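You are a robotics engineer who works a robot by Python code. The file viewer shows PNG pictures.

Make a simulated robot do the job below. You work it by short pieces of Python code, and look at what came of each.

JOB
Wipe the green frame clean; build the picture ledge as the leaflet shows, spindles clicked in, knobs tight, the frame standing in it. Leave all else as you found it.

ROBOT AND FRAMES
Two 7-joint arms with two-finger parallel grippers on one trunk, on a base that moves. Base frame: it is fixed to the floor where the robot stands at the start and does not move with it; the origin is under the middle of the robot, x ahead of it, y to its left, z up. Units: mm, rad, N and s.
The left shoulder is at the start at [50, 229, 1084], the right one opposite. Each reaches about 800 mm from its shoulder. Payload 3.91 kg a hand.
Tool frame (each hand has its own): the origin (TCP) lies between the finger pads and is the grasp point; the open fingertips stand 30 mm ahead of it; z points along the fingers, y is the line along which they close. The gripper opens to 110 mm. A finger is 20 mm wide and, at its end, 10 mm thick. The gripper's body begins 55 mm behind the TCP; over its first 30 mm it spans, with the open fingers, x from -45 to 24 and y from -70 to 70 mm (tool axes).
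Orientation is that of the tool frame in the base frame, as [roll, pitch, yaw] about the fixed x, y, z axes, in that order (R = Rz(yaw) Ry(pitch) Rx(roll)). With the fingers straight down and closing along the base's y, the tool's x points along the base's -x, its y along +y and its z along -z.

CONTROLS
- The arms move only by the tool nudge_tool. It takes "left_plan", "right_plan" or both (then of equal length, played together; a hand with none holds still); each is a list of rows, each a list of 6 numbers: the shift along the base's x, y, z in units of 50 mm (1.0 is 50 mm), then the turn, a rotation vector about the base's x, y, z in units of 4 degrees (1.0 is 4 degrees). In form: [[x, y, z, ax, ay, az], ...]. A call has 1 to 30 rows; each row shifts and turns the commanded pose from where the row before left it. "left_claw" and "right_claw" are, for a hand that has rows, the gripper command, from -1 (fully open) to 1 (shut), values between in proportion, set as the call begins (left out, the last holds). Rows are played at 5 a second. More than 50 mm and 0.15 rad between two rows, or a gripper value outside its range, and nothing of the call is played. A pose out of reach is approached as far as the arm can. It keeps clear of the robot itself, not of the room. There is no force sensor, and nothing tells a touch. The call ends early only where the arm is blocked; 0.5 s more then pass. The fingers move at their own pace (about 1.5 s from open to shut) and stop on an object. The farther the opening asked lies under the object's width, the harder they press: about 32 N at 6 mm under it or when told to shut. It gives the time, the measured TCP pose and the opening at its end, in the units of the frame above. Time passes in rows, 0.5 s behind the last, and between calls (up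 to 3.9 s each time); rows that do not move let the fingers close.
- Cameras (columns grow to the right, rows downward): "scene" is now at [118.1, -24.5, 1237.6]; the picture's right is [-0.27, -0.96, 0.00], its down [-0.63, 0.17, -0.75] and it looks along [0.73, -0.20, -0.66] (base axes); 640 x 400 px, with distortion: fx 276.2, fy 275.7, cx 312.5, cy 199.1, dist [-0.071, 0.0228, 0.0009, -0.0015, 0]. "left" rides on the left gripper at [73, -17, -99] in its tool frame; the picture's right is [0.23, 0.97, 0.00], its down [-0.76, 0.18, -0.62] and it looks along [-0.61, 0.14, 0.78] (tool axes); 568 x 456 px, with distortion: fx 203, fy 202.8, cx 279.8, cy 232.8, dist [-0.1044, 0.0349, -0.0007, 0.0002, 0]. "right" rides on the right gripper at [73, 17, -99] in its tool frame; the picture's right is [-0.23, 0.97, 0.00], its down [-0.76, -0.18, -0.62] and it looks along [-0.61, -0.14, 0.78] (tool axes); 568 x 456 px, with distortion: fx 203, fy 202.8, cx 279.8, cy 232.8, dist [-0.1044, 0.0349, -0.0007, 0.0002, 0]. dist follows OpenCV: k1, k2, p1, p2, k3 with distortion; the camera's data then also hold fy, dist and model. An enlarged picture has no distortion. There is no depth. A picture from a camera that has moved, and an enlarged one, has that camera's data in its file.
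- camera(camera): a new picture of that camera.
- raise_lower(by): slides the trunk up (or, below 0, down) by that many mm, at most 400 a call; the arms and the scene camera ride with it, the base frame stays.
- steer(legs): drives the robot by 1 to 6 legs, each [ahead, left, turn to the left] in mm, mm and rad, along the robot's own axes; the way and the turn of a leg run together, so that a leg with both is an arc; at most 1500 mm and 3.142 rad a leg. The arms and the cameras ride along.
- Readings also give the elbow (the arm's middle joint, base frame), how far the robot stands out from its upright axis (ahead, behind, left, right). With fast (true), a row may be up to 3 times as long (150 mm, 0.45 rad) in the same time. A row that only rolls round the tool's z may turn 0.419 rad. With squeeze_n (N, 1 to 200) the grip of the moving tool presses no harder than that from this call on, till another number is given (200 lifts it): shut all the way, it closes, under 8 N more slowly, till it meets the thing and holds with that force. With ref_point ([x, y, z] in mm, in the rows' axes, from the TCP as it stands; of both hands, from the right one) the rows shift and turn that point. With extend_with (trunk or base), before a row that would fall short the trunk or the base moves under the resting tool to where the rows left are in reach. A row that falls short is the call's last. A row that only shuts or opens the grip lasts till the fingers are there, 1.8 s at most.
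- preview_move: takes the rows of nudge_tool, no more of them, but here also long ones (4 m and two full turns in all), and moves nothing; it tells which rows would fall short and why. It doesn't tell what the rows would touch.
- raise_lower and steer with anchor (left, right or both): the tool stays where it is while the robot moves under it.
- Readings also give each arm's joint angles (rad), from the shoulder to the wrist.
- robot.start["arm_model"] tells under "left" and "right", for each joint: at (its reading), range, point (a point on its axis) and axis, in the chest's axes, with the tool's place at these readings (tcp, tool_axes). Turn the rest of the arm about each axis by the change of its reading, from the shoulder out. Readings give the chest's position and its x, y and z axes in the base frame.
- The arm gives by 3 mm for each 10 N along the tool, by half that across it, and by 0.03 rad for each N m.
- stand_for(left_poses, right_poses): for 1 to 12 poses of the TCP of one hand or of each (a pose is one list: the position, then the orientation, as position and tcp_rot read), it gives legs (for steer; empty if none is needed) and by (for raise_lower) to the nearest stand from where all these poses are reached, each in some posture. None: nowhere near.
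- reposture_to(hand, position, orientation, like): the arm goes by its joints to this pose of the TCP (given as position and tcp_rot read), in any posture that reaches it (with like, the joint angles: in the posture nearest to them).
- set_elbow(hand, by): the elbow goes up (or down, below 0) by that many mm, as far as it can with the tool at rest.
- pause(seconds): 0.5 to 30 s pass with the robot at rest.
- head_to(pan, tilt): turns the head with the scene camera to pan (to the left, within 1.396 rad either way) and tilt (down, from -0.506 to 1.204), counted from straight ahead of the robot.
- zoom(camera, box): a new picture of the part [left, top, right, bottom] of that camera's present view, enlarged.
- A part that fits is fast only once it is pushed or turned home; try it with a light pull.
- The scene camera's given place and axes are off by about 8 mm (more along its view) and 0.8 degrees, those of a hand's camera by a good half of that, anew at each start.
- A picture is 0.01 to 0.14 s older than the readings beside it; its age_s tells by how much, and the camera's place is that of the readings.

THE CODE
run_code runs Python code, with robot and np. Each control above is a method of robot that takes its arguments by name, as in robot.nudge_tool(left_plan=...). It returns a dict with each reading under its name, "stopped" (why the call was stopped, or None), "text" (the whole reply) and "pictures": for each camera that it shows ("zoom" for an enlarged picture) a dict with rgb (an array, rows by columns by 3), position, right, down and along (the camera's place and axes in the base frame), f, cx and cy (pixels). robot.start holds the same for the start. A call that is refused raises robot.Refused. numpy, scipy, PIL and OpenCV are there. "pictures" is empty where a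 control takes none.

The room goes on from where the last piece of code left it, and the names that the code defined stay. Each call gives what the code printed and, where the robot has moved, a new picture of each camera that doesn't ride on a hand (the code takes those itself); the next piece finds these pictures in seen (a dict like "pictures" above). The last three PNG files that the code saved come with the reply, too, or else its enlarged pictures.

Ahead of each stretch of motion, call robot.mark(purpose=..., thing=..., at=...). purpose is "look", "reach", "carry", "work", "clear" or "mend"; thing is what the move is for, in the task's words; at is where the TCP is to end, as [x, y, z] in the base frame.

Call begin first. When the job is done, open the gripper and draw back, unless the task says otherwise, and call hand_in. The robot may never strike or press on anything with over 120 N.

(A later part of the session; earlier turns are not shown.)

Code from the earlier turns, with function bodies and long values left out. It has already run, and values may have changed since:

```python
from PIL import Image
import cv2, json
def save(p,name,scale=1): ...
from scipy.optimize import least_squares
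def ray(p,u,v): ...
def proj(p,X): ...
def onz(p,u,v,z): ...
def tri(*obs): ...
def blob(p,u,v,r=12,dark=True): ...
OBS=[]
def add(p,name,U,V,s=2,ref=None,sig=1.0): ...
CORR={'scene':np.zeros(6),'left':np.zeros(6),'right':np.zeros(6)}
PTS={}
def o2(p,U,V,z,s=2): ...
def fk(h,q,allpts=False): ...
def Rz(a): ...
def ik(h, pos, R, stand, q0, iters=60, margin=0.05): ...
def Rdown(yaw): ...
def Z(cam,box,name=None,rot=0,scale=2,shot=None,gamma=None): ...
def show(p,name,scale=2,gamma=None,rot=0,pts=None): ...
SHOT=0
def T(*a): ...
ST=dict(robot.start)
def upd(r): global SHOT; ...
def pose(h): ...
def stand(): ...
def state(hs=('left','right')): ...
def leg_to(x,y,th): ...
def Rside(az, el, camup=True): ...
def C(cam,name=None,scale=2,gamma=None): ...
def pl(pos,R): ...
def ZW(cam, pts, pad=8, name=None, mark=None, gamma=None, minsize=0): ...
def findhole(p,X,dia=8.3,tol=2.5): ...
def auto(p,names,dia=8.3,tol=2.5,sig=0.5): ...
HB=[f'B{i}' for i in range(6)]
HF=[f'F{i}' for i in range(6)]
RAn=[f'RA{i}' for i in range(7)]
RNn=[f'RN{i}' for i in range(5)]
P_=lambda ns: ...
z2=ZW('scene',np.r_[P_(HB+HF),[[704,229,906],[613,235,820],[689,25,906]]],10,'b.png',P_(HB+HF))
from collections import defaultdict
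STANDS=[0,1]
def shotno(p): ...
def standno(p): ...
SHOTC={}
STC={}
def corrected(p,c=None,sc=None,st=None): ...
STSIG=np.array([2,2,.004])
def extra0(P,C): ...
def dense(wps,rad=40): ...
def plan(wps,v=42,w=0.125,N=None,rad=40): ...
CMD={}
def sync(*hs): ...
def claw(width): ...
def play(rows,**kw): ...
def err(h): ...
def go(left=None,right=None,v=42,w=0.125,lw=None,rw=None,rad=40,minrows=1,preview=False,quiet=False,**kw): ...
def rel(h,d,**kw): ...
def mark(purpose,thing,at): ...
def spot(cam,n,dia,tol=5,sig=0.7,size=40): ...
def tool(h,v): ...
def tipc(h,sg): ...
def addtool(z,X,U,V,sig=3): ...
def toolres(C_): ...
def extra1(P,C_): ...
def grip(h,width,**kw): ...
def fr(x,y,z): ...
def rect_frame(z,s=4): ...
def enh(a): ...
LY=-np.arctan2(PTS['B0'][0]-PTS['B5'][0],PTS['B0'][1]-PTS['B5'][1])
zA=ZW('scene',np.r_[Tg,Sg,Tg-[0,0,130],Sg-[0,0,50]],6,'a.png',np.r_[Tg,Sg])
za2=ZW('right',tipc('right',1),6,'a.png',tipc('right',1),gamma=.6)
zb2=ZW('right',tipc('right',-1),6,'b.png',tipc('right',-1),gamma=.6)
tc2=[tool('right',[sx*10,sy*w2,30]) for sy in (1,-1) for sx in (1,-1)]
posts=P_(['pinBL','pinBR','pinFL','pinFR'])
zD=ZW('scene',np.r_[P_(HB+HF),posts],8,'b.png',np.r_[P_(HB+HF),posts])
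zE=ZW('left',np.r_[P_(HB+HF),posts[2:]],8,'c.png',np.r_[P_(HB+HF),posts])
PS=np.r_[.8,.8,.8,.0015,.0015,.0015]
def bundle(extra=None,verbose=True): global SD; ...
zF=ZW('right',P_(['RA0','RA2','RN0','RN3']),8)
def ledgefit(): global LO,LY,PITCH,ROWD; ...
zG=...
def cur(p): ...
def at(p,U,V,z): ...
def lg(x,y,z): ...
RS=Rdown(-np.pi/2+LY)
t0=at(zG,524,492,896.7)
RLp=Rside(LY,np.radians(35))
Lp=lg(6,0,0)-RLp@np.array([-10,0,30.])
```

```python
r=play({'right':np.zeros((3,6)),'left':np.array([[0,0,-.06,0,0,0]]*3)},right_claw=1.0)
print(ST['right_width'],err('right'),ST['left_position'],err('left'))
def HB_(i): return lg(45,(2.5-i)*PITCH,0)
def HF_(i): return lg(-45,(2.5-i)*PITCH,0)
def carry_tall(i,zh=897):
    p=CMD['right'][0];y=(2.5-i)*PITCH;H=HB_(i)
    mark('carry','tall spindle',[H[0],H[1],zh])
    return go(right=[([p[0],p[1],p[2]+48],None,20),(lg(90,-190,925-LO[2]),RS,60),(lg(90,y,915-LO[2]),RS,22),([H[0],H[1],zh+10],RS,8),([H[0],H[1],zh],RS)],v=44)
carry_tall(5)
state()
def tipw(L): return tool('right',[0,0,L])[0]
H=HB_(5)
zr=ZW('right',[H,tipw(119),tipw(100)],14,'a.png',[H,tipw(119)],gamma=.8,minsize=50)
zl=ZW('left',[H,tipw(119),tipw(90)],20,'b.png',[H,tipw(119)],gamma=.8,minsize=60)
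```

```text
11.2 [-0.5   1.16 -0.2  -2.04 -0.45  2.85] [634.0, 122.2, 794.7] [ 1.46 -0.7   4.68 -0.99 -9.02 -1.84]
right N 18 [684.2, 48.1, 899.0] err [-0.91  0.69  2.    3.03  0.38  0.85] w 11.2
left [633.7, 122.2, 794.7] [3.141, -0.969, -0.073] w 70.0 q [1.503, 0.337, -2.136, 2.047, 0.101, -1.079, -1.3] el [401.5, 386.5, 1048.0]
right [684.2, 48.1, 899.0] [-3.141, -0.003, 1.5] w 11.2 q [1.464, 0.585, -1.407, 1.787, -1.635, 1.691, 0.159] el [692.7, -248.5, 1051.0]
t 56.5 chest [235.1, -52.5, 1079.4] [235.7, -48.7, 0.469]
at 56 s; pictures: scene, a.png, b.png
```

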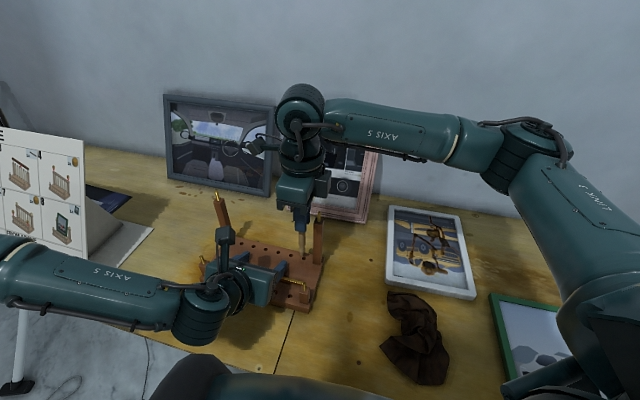

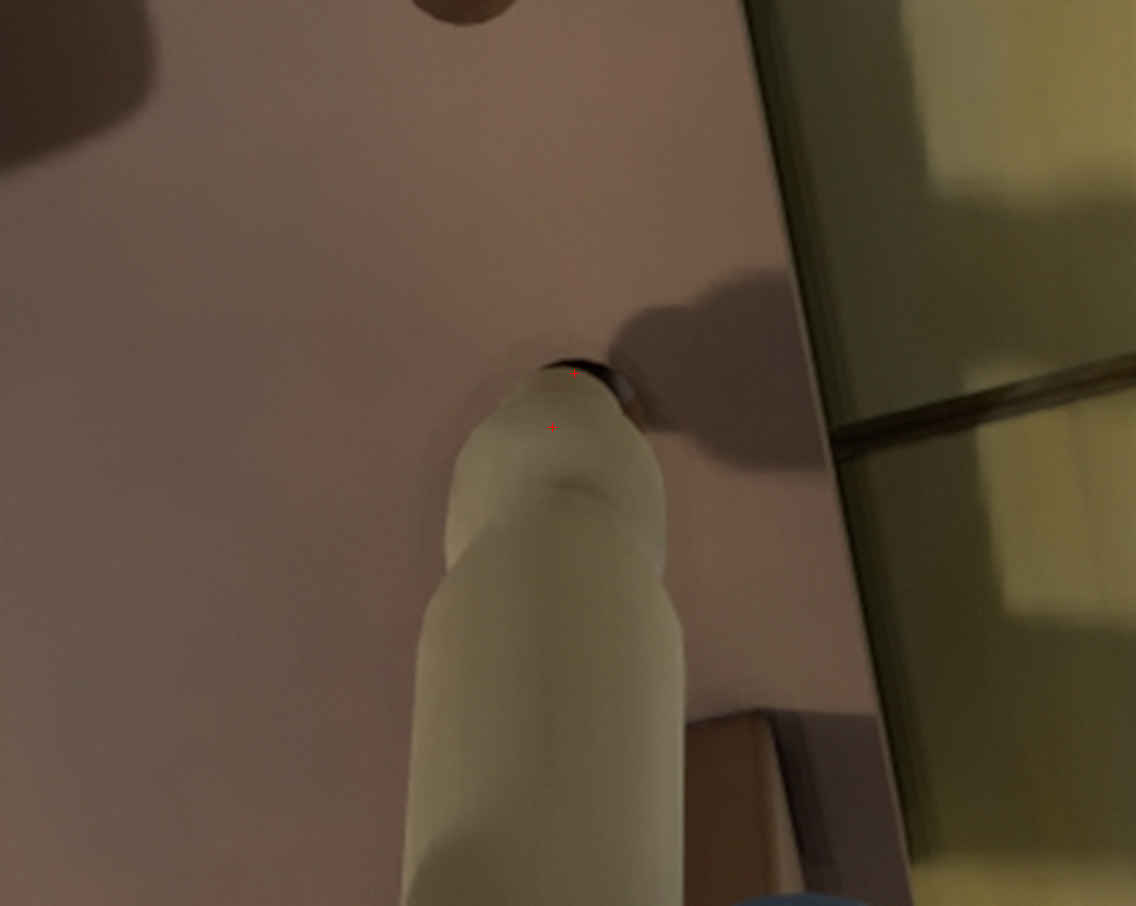

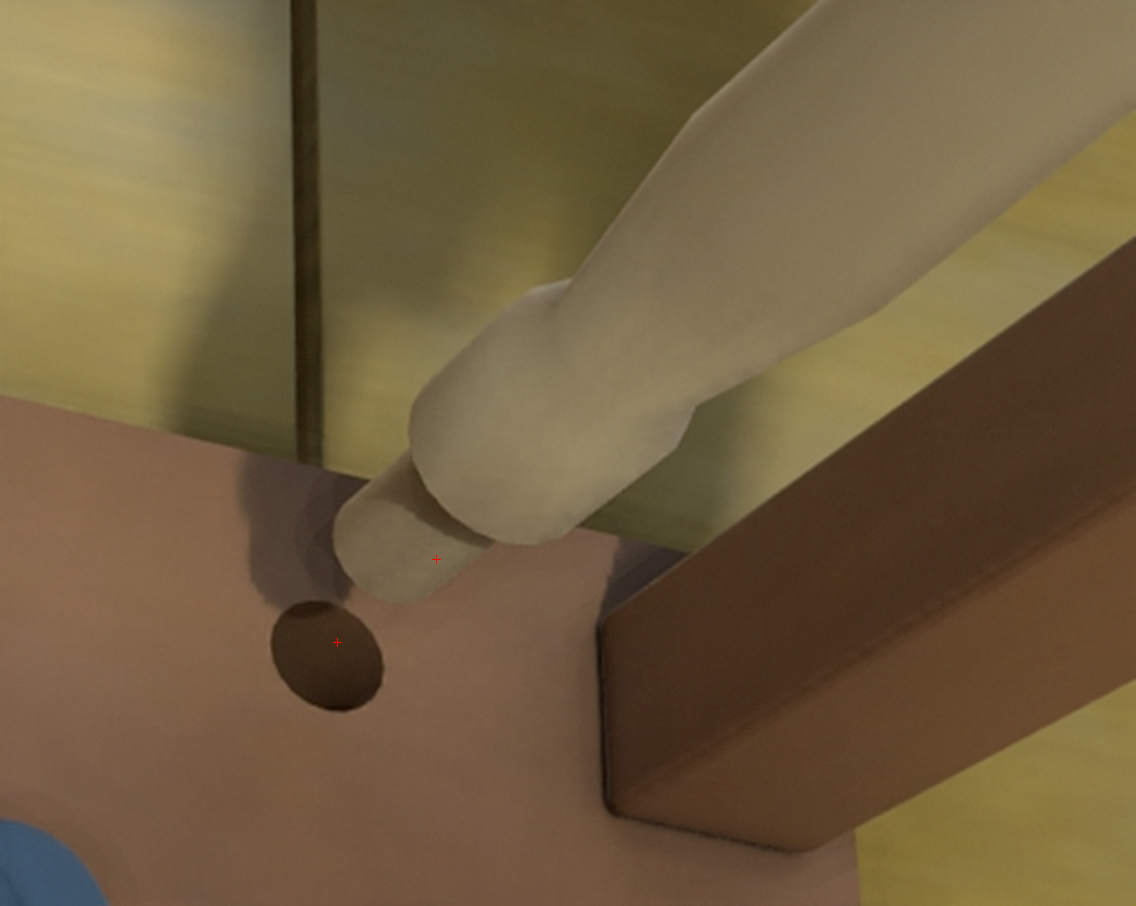

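```python
for i in range(6): PTS[f'B{i}']=HB_(i);PTS[f'F{i}']=HF_(i)
def register(cam,names,dia=8.3,tol=3.5,show_=None,group=3):
    obs=[]
    for k in range(0,len(names),group):
        ns=names[k:k+group]
        try: z=ZW(cam,P_(ns),14,minsize=40)
        except Exception as e: continue
        for n in ns:
            f=findhole(z,PTS[n],dia,tol)
            if f: obs.append((z,n,np.array(f)))
    if not obs: print(cam,'no holes');return None
    shot=obs[0][0]['shot'];sg=np.r_[1.5,1.5,1.5,.002,.002,.002]
    def res(x):
        r=[x]
        for z,n,uv in obs:
            q=corrected(z,None,x*sg);s=z['f']/((PTS[n]-q['position'])@q['along'])
            r.append((proj(q,PTS[n])[0]-uv)/s/0.08)
        return np.concatenate(r)
    s=least_squares(res,np.zeros(6),loss='soft_l1');SHOTC[shot]=s.x*sg
    print(cam,'reg',[o[1] for o in obs],'max res mm %.2f'%(np.abs(res(s.x)[6:]).max()*.08),(s.x*sg*[1,1,1,1e3,1e3,1e3]).round(1))
    return obs
def axis_in(z,A,h0,h1,rmin=3,rmax=8,span=4,tilt=0.06):
    # offset of a turned part's centre line from the vertical through A, between heights h0..h1 over A
    q=corrected(z);d=A-q['position'];n=np.cross([0,0,1.],d);n/=np.linalg.norm(n)
    hs=np.arange(h0,h1,0.25);st=0.05;cs=np.arange(-14,14+st/2,st)
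    Pw=A+hs[:,None,None]*np.array([0,0,1.])+cs[None,:,None]*n
    uv=proj(q,Pw.reshape(-1,3)).astype(np.float32).reshape(len(hs),len(cs),2)
    im=cv2.remap(z['rgb'],uv[...,0],uv[...,1],cv2.INTER_CUBIC,borderMode=cv2.BORDER_REPLICATE)
    lab=cv2.cvtColor(im.astype(np.float32)/255,cv2.COLOR_RGB2Lab);lab=cv2.GaussianBlur(lab,(0,0),sigmaX=3,sigmaY=1.5)
    G=np.sqrt(np.linalg.norm(np.gradient(lab,axis=1)*[1,1.5,1.5],axis=2))
    rr=np.arange(int(rmin/st),int(rmax/st));c0=len(cs)//2;cc=np.arange(-int((span+1.5)/st),int((span+1.5)/st)+1)
    S=np.array([(G[:,c0+c-rr]*G[:,c0+c+rr]).max(1) for c in cc]).T
    S=S/(S.max(1,keepdims=True)*.5+S.max(1).mean()*.5)
    hm=hs.mean();best=(-1,0,0);ro=np.arange(len(hs))
    for t in (np.arange(-tilt,tilt+1e-6,0.002) if tilt else [0]):
        sh=np.round(t*(hs-hm)/st).astype(int);cand=np.arange(-int(span/st),int(span/st)+1)
        sc=S[ro[:,None],np.clip(cand[None,:]+sh[:,None]+len(cc)//2,0,len(cc)-1)].mean(0);k=sc.argmax()
        if sc[k]>best[0]: best=(sc[k],cand[k]*st,t)
    vis=(255*(im/255.)**.7).astype(np.uint8)
    for k,h in enumerate(hs):
        vis[k,int(round(c0+(best[1]+best[2]*(h-hm))/st))]=(255,0,0)
        if k%4==0: vis[k,c0]=(0,255,0)
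    return n,best[1],best[2],hm,best[0],cv2.resize(vis[::-1],(len(cs)*2//3,int(len(hs)*10/3)),interpolation=cv2.INTER_AREA)
def sheet(ims,name):
    Hh=max(i.shape[0] for i in ims);Image.fromarray(np.hstack([np.pad(i,((0,Hh-i.shape[0]),(0,4),(0,0))) for i in ims])).save(name)
def spindle_axis(H,h0,h1,cams=('right','left','scene'),name='a.png',htip=None,**kw):
    rows=[];ims=[];htip=h0 if htip is None else htip
    for cam in cams:
        a,b=(h0,h1) if not isinstance(h0,dict) else (h0[cam],h1[cam])
        z=ZW(cam,[H+[dx,dy,h] for dx in(-12,12) for dy in (-12,12) for h in (a,b)],1,minsize=36)
        n,c,t,hm,sc,vis=axis_in(z,H,a,b,**kw);ims.append(vis);rows.append((n[:2],c+t*(htip-hm),t,.5 if cam=='scene' else 1))
        print('  ',cam,'n',n[:2],'off at tip %.2f tilt %.3f score %.2f'%(c+t*(htip-hm),t,sc))
    A=np.array([r[0]*r[3] for r in rows]);o=np.linalg.lstsq(A,[r[1]*r[3] for r in rows],rcond=None)[0];tl=np.linalg.lstsq(A,[r[2]*r[3] for r in rows],rcond=None)[0]
    sheet(ims,name);print('offset',o,'tilt',tl*1000,'res',[round(float(r[0]@o-r[1]),2) for r in rows]);return o,tl
register('left',HB[:6]);register('right',HB[:5][::-1]+HF[3:]);register('scene',HB[1:5]+HF[4:])
o,tl=spindle_axis(H,15,65,htip=10)
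```

```text
left reg ['B0', 'B1', 'B2', 'B3', 'B4'] max res mm 0.04 [ 0.3 -0.6 -0.6  0.3  0.7 -1.2]
right reg ['B4', 'F5'] max res mm 0.01 [ 0.1 -2.7 -1.   0.8 -0.7  1.2]
scene reg ['B1', 'B2', 'B3', 'B4', 'F5'] max res mm 0.05 [ 0.7 -0.2 -0.3  0.1 -0.9 -0.7]
   right n [ 0.94 -0.34] off at tip -0.90 tilt 0.000 score 0.98
   left n [0.73 0.68] off at tip 2.86 tilt -0.002 score 0.97
   scene n [-0.23  0.97] off at tip 3.57 tilt -0.004 score 0.98
offset [0.39 3.77] tilt [-0.61 -2.77] res [0.0, -0.0, 0.01]
at 56 s; pictures: a.png
```

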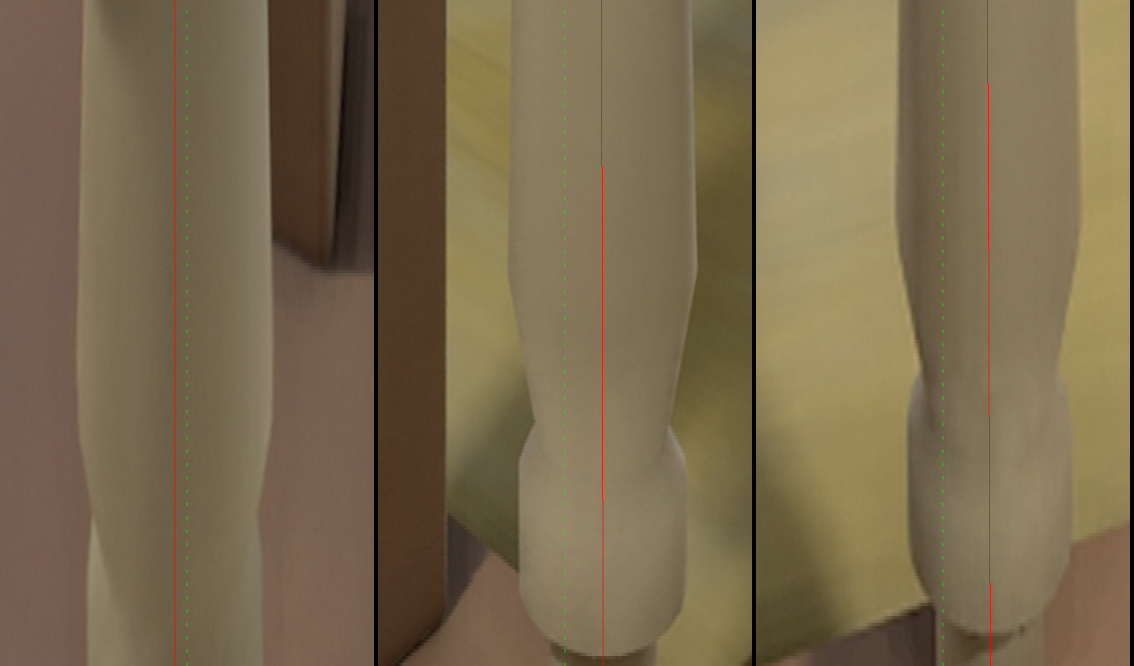

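```python
def hgt(p,U,V,A):
    o_,d=ray(corrected(p),(U+.5)/2-.5,(V+.5)/2-.5);t=((A[:2]-o_[:2])@d[:2])/(d[:2]@d[:2]);return (o_+t*d)[2]-A[2]
print('tip height',hgt(zl,394,545,H+[o[0],o[1],0]),'shoulder',hgt(zl,497,467,H+[o[0],o[1],0]))
p0=pose('right')[0]
rel('right',[-o[0],-o[1],-6],v=5)
print(pose('right')[0]-p0)
register('left',HB[:6]);register('right',HB[:5][::-1]+HF[3:]);register('scene',HB[1:5]+HF[4:])
o,tl=spindle_axis(H,12,60,htip=4)
zl=ZW('left',[H,H+[0,0,25]],20,'b.png',[H],gamma=.8,minsize=60)
```

```text
tip height 13.087810332947356 shoulder 22.802626416756652
right N 3 [685.0, 43.6, 891.5] err [ 0.28 -0.04  0.5   1.04  0.52  0.85] w 11.2
[ 0.8 -4.5 -7.5]
left reg ['B0', 'B1', 'B2', 'B3', 'B4'] max res mm 0.04 [ 0.3 -0.6 -0.6  0.3  0.7 -1.2]
right reg ['B4', 'B3', 'B2', 'B1', 'F3', 'F5'] max res mm 0.04 [-0.6 -1.9 -0.1  1.3  1.3 -0.5]
scene reg ['B1', 'B2', 'B3', 'B4', 'F5'] max res mm 0.05 [ 0.7 -0.1 -0.3  0.1 -0.9 -0.7]
   right n [ 0.94 -0.35] off at tip 0.55 tilt 0.000 score 0.99
   left n [0.73 0.68] off at tip 0.01 tilt -0.002 score 0.70
   scene n [-0.23  0.97] off at tip -0.52 tilt -0.004 score 0.97
offset [ 0.42 -0.44] tilt [-0.65 -2.74] res [0.0, -0.0, 0.0]
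at 57 s; pictures: scene, a.png, b.png
```

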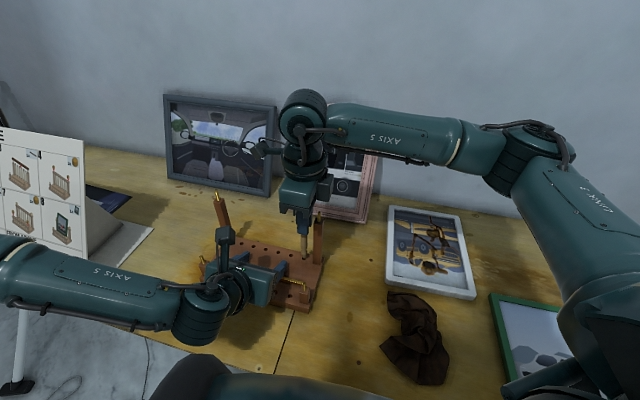

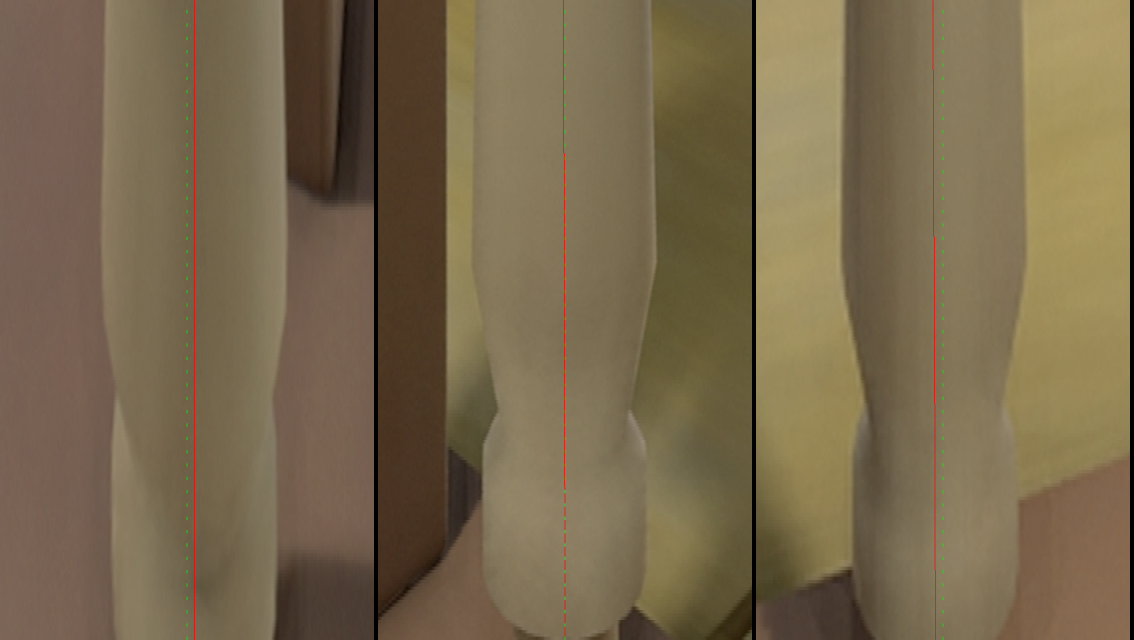

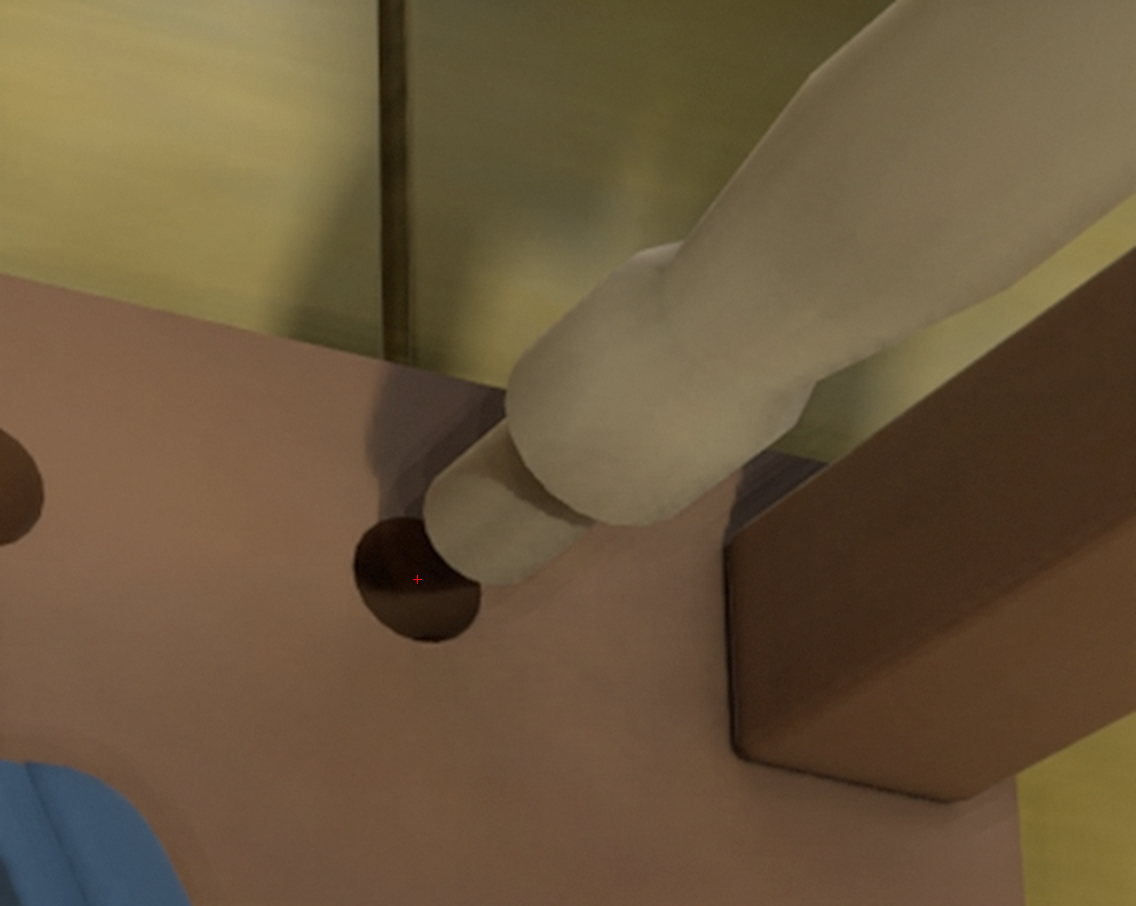

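```python
mark('work','tall spindle (click it in)',[H[0],H[1],876])
p0=CMD['right'][0]
go(right=[(p0+[-o[0],-o[1],-2],None,1),(p0+[-o[0],-o[1],-10.5],None)],v=4)
zl=ZW('left',[H,H+[0,0,25]],20,'b.png',[H],gamma=.8,minsize=60)
```

```text
right N 5 [683.5, 45.3, 881.3] err [-0.8   1.22  0.8   0.88 -1.66  0.85] w 11.2
at 59 s; pictures: scene, b.png
```

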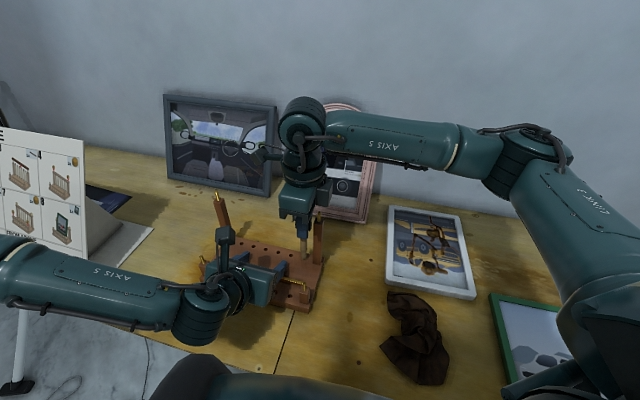

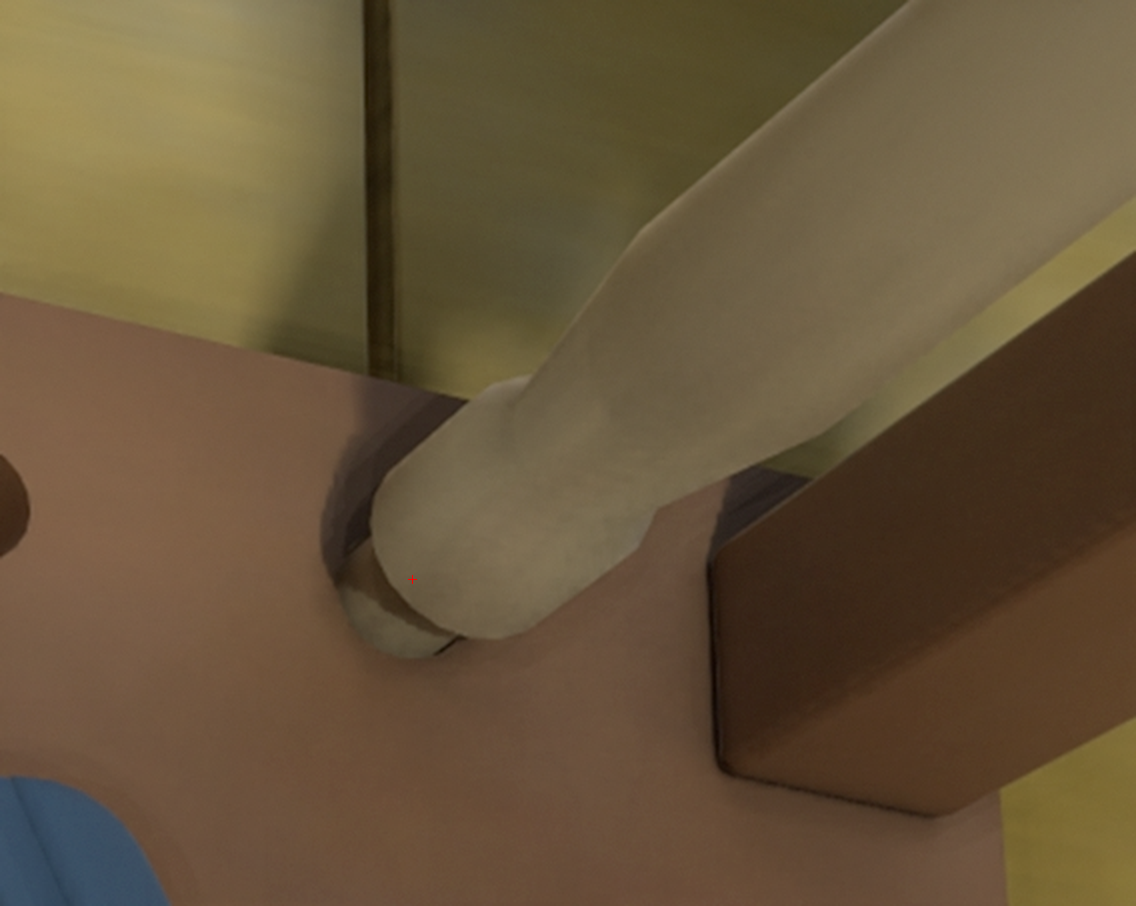

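```python
def setz(h,z,**kw): p=CMD[h][0];return go(**{h:[([p[0],p[1],z],None)]},**kw)
setz('right',869,v=4)
register('left',HB[:5])
zl=ZW('left',[H,H+[0,0,25]],20,'b.png',[H],gamma=.8,minsize=60)
zs=ZW('scene',[H,H+[0,0,25]],10,'c.png',[H],gamma=.8,minsize=40)
```

```text
right N 5 [685.0, 45.0, 874.4] err [ 0.7   0.92  5.4   0.88 -1.66  1.85] w 11.2
left reg ['B0', 'B1', 'B2', 'B3', 'B4'] max res mm 0.03 [ 0.2 -0.7 -0.6  0.3  0.8 -1.7]
at 60 s; pictures: scene, b.png, c.png
```

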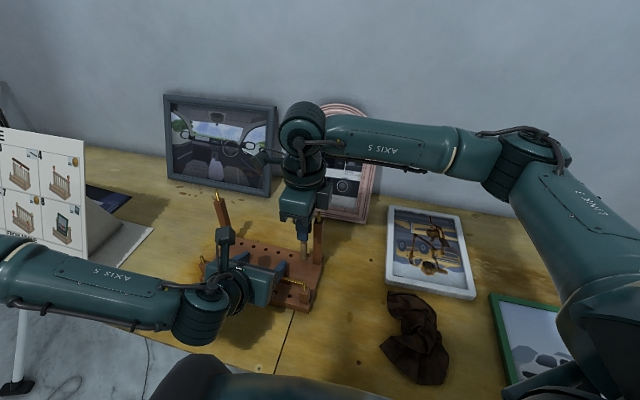

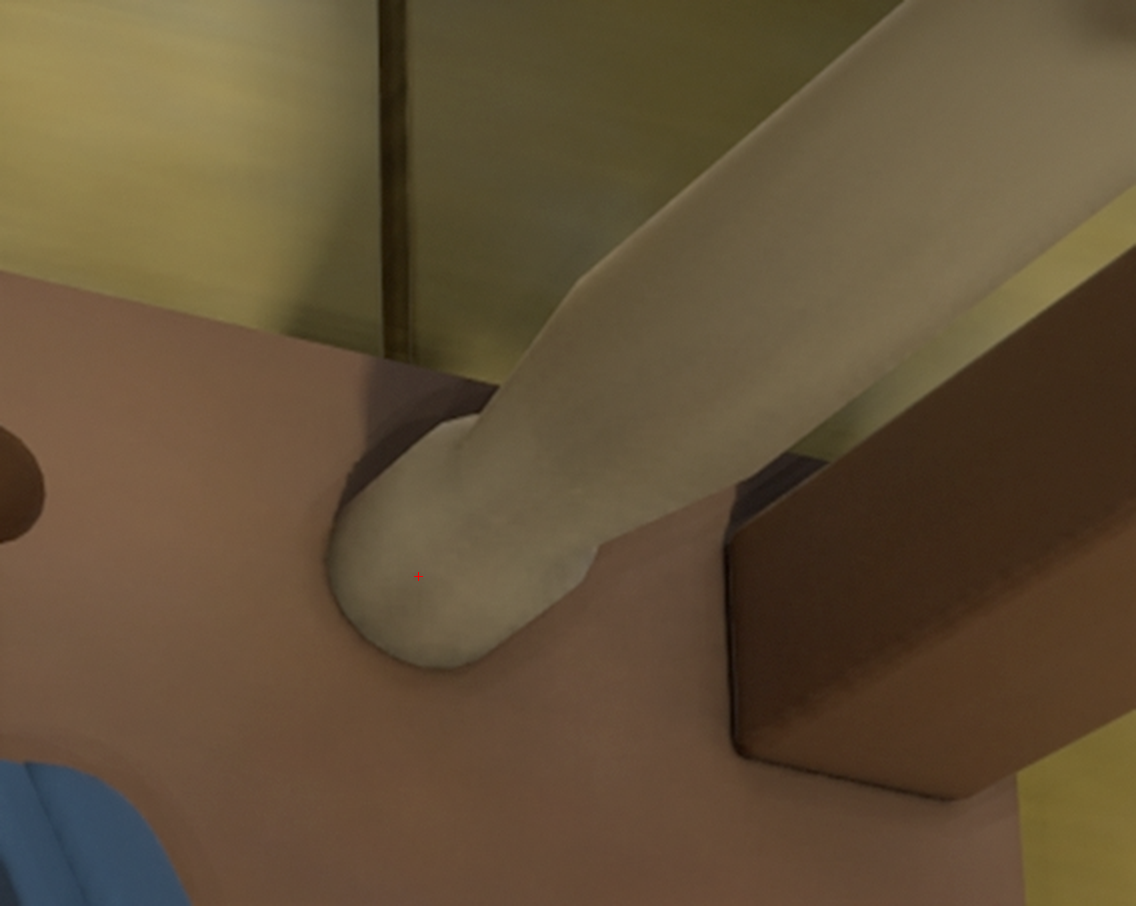

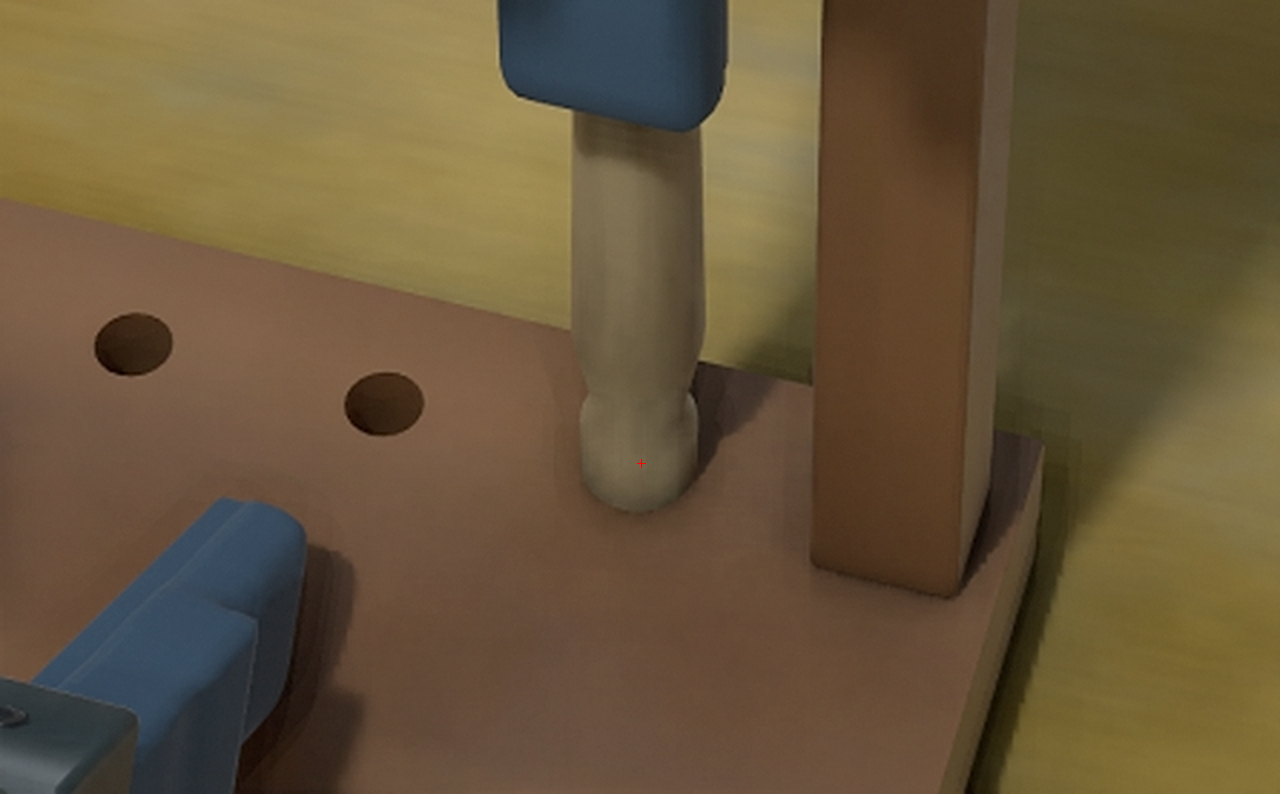

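```python
setz('right',877,v=5)
register('left',HB[:5])
def strip(cam,H,h0=-8,h1=30):
    z=ZW(cam,[H+[dx,dy,h] for dx in(-12,12) for dy in (-12,12) for h in (h0,h1)],1,minsize=36)
    return axis_in(z,H,h0,h1,tilt=0)[5]
v1=axis_in(zl,H,-8,30,tilt=0)[5];v2=strip('left',H);v3=strip('scene',H);sheet([v1,v2,v3],'a.png')
print(err('left'))
```

```text
right N 4 [685.0, 45.0, 874.4] err [ 0.7   0.92 -2.6  -2.04 -0.45  3.85] w 11.2
left reg ['B0', 'B1', 'B2', 'B3', 'B4'] max res mm 0.03 [ 0.1 -0.7 -0.6  0.3  0.8 -1.8]
[ 2.06 -0.6   5.58 -0.99 -9.02 -1.84]
at 61 s; pictures: scene, a.png
```

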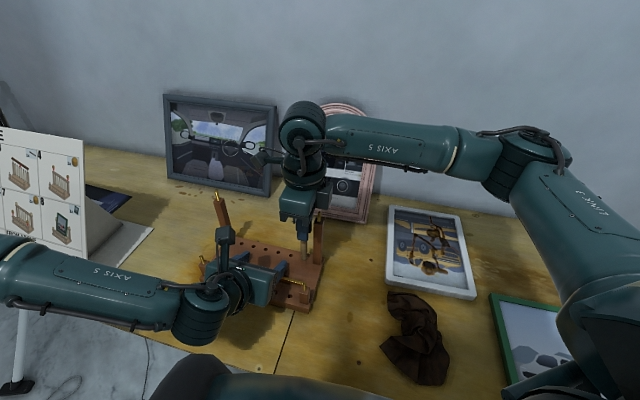

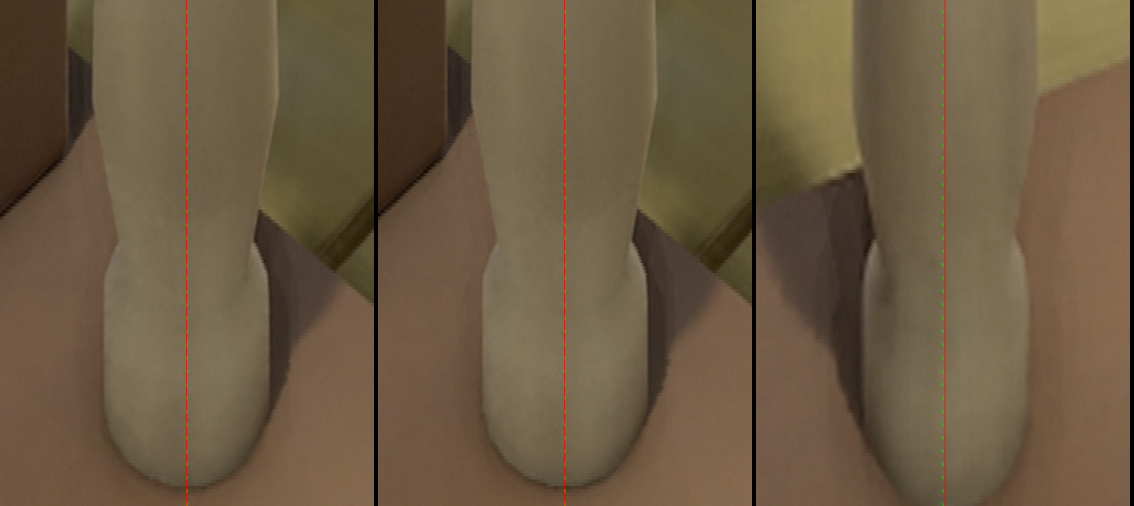

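```python
Tz=896.7
TT=np.array([o2(zA,U,V,Tz+0.3) for U,V in [(354,168),(492,147),(627,124),(758,102),(887,81),(1011,60)]]);print(TT,np.diff(TT,axis=0))
TT=TT-TT[0]+np.array([695.7,-545.9,Tz])
def leave_and_fetch_tall(k):
    p=CMD['right'][0];t=TT[k]
    mark('clear','tall spindle',[p[0],p[1],955]);grip('right',32)
    mark('reach','tall spindle',[t[0],t[1],875])
    go(right=[([p[0],p[1],965],None,22),([t[0]+2,t[1]+70,955],RS,40),([t[0],t[1],925],RS,15),([t[0],t[1],875],RS)],v=44)
    z=ZW('right',[t,t-[0,0,132],tool('right',[0,-20,30])[0],tool('right',[0,20,30])[0]],15,'a.png',[tool('right',[0,0,-21.7])[0],tool('right',[0,0,110])[0]],gamma=.8)
    return z
leave_and_fetch_tall(1);
```

```text
[[ 695.48 -544.23  897.  ]
 [ 692.58 -581.52  897.  ]
 [ 690.62 -619.64  897.  ]
 [ 688.54 -657.51  897.  ]
 [ 686.18 -695.53  897.  ]
 [ 684.18 -733.28  897.  ]] [[ -2.89 -37.29   0.  ]
 [ -1.97 -38.12   0.  ]
 [ -2.08 -37.87   0.  ]
 [ -2.36 -38.01   0.  ]
 [ -2.   -37.76   0.  ]]
right w 32.1 err [ 0.3   0.62  1.6   1.88 -1.73  3.84]
right N 20 [693.2, -581.3, 873.1] err [ 0.39  1.89 -1.9   1.97 -0.55  3.85] w 32.1
at 66 s; pictures: scene, a.png
```

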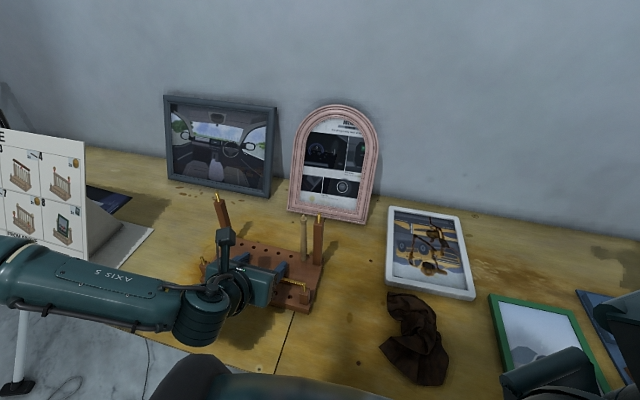

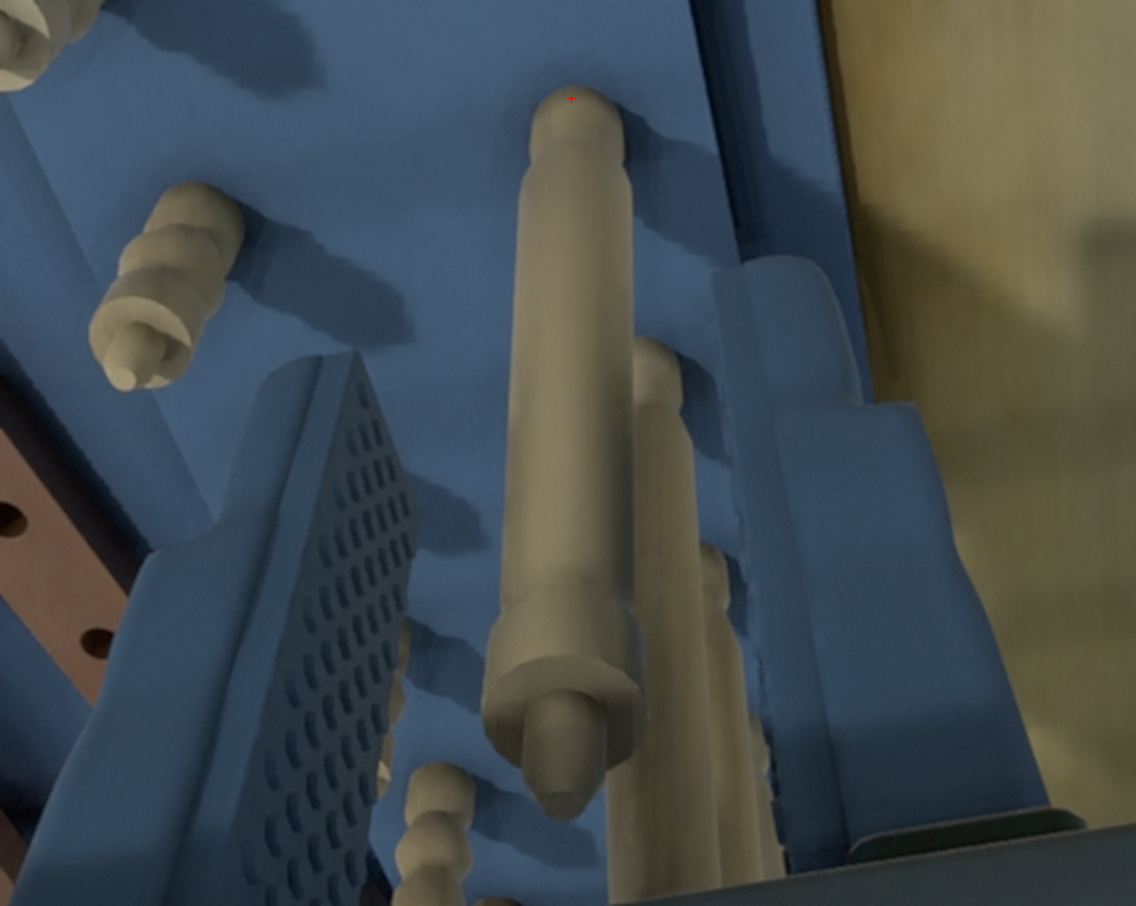

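```python
BIAS=np.array([0.,-2.6])
def pick_carry_tall(i):
    global GZ,H
    grip('right',0);GZ=ST['right_position'][2];zh=GZ+16
    p=CMD['right'][0];y=(2.5-i)*PITCH;H=HB_(i);a=H[:2]+BIAS
    mark('carry','tall spindle',[a[0],a[1],zh])
    go(right=[([p[0],p[1],p[2]+48],None,20),(lg(90,-190,925-LO[2]),RS,60),(lg(90,y,915-LO[2]),RS,22),([a[0],a[1],zh+14],RS,8),([a[0],a[1],zh],RS)],v=44)
    return measure_tall(i)
def measure_tall(i):
    free=HB[:i]
    register('left',free+([HB[i]] if i<2 else [])) if i>0 else register('left',['B0'])
    register('right',free[::-1]+HF[::-1]);register('scene',free+HF[4:])
    return spindle_axis(HB_(i),14,60,htip=5)
o,tl=pick_carry_tall(4)
```

```text
right w 11.4 err [ 0.29  1.49 -1.7   1.74 -3.72  3.84]
right N 19 [686.5, 73.9, 890.7] err [-0.66  0.55  1.4   1.97 -0.55  3.85] w 11.3
left reg ['B0', 'B1', 'B2', 'B3'] max res mm 0.03 [ 0.1 -0.8 -0.6  0.4  0.7 -2.5]
right reg ['F5', 'F3'] max res mm 0.05 [ 0.6 -1.7 -3.1  1.5  0.9 -1.2]
scene reg ['B0', 'B1', 'B2', 'B3', 'F5'] max res mm 0.15 [ 1.3 -0.6 -0.4 -0.  -2.  -1.7]
   right n [ 0.94 -0.35] off at tip 1.06 tilt -0.002 score 0.96
   left n [0.6 0.8] off at tip -0.25 tilt 0.000 score 0.98
   scene n [-0.3   0.95] off at tip -0.90 tilt 0.000 score 0.99
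offset [ 0.78 -0.86] tilt [-1.54  0.83] res [-0.03, 0.03, -0.15]
at 71 s; pictures: scene, a.png
```

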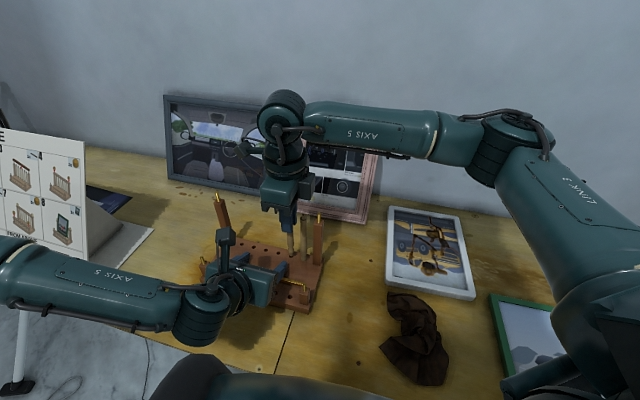

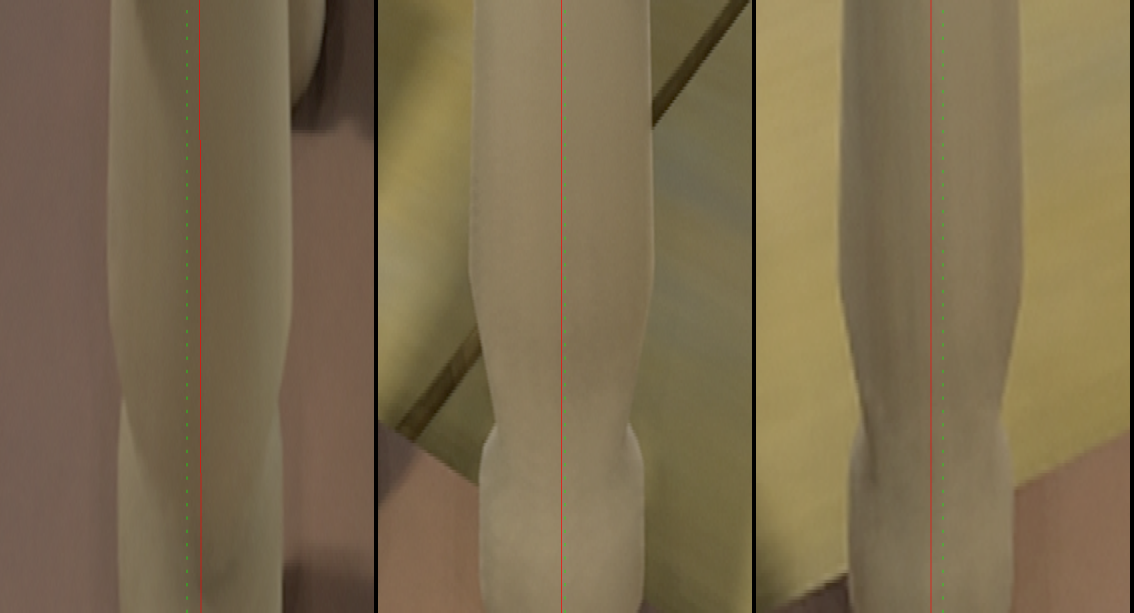

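```python
LASTC={}
def register(cam,names,dia=8.3,tol=3.5,group=3,verbose=True):
    zs=[]
    for k in range(0,len(names),group):
        ns=names[k:k+group]
        try: zs.append((ZW(cam,P_(ns),14,minsize=40),ns))
        except Exception as e: continue
    if not zs: print(cam,'no view');return None
    shot=zs[0][0]['shot'];sg=np.r_[1.5,1.5,1.5,.002,.002,.002];best=[]
    seeds=[SHOTC.get(shot,LASTC.get(cam,np.zeros(6))),np.zeros(6)]+[np.r_[a,b,0,0,0,0.] for a in(-2.5,2.5) for b in(-2.5,2.5)]
    def detect(): return [(z,n,np.array(f)) for z,ns in zs for n in ns for f in [findhole(z,PTS[n],dia,tol)] if f]
    for sd_ in seeds:
        SHOTC[shot]=sd_;obs=detect()
        if len(obs)>len(best): best=obs
        if len(best)>=3: break
    obs=best
    if not obs: SHOTC[shot]=seeds[0];print(cam,'no holes');return None
    def res(x):
        r=[x]
        for z,n,uv in obs:
            q=corrected(z,None,x*sg);s=z['f']/((PTS[n]-q['position'])@q['along'])
            r.append((proj(q,PTS[n])[0]-uv)/s/0.08)
        return np.concatenate(r)
    for it in range(2):
        s=least_squares(res,np.zeros(6),loss='soft_l1');SHOTC[shot]=s.x*sg
        if it==0: obs=detect() or obs
    LASTC[cam]=SHOTC[shot]
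    if verbose: print(cam,'reg',[o[1] for o in obs],'max res mm %.2f'%(np.abs(res(s.x)[6:]).max()*.08),(s.x*sg*[1,1,1,1e3,1e3,1e3]).round(1))
    return obs
def insert(o,seat,thing='tall spindle',press=6,pull=2.2):
    global BIAS
    e=err('right')[2];p0=CMD['right'][0]+[-o[0],-o[1],0]
    mark('work',thing+' (click it in)',[p0[0],p0[1],seat])
    go(right=[(p0+[0,0,-1.5],None,1),([p0[0],p0[1],seat-e+5],None)],v=4)
    if ST['right_position'][2]>seat+7.5: print('NOT ENTERING');return False
    setz('right',seat-e-press,v=5);zp=ST['right_position'][2]
    setz('right',zp-e+pull,v=6);zq=ST['right_position'][2]
    BIAS=BIAS*.4+.6*(p0[:2]-H[:2])
    print('seat expected %.1f got %.1f, rose by %.1f'%(seat,zp,zq-zp),'left',err('left'));return abs(zp-seat)<1.8 and zq-zp<1.0
ok=insert(o,GZ-.3);print(ok,BIAS)
register('left',HB[:4]);sheet([strip('left',H),strip('left',HB_(5))],'a.png')
```

```text
right N 6 [687.2, 75.6, 877.7] err [ 0.82  1.39  1.1   1.88 -1.73  3.84] w 11.3
right N 5 [685.8, 75.7, 874.1] err [-0.58  1.49  8.5   1.88 -1.73  3.84] w 11.4
right N 4 [685.9, 75.7, 874.1] err [-0.48  1.49 -0.8   1.88 -1.73  3.84] w 11.4
seat expected 873.0 got 874.1, rose by 0.0 left [ 1.26 -2.2   4.88 -0.99 -9.02 -1.84]
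True [-0.47 -2.09]
left reg ['B0', 'B1', 'B2', 'B3'] max res mm 0.03 [ 0.1 -0.8 -0.6  0.4  0.7 -2.5]
at 74 s; pictures: scene, a.png
```

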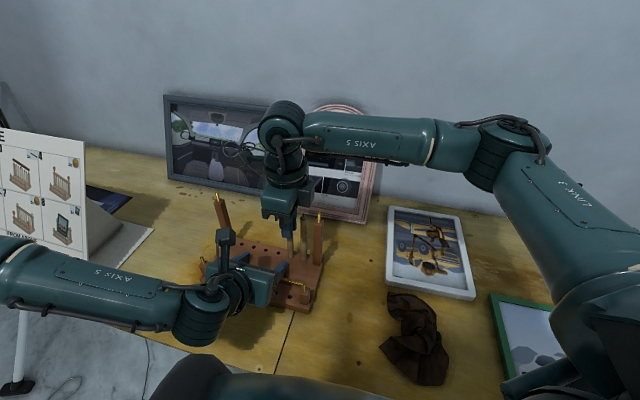

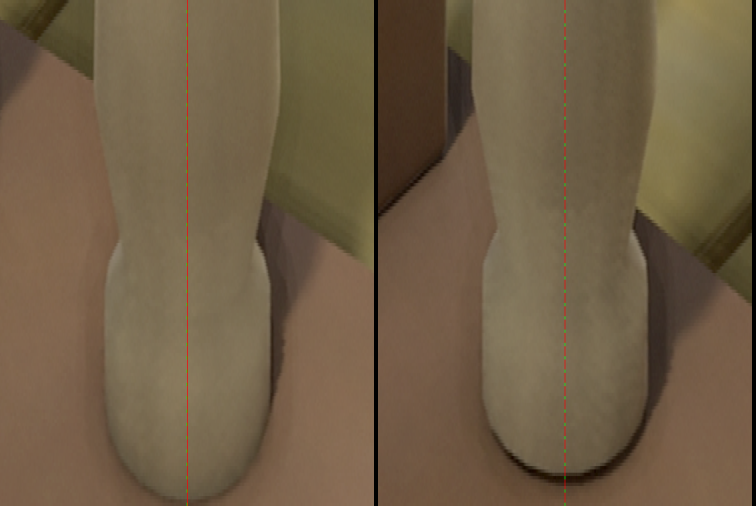

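```python
r=robot.camera(camera='left');print(r['text'][:700])
SHOT+=1
register('left',HB[:4])
zl=ZW('left',[HB_(4),HB_(5),HB_(5)+[0,0,12]],12,'a.png',gamma=.8)
zs=ZW('scene',[HB_(4),HB_(5),HB_(5)+[0,0,12]],10,'b.png',gamma=.8)
```

```text
taken
left reg ['B0', 'B1', 'B2', 'B3'] max res mm 0.03 [ 0.1 -0.8 -0.6  0.4  0.6 -2.5]
at 74 s; pictures: a.png, b.png
```

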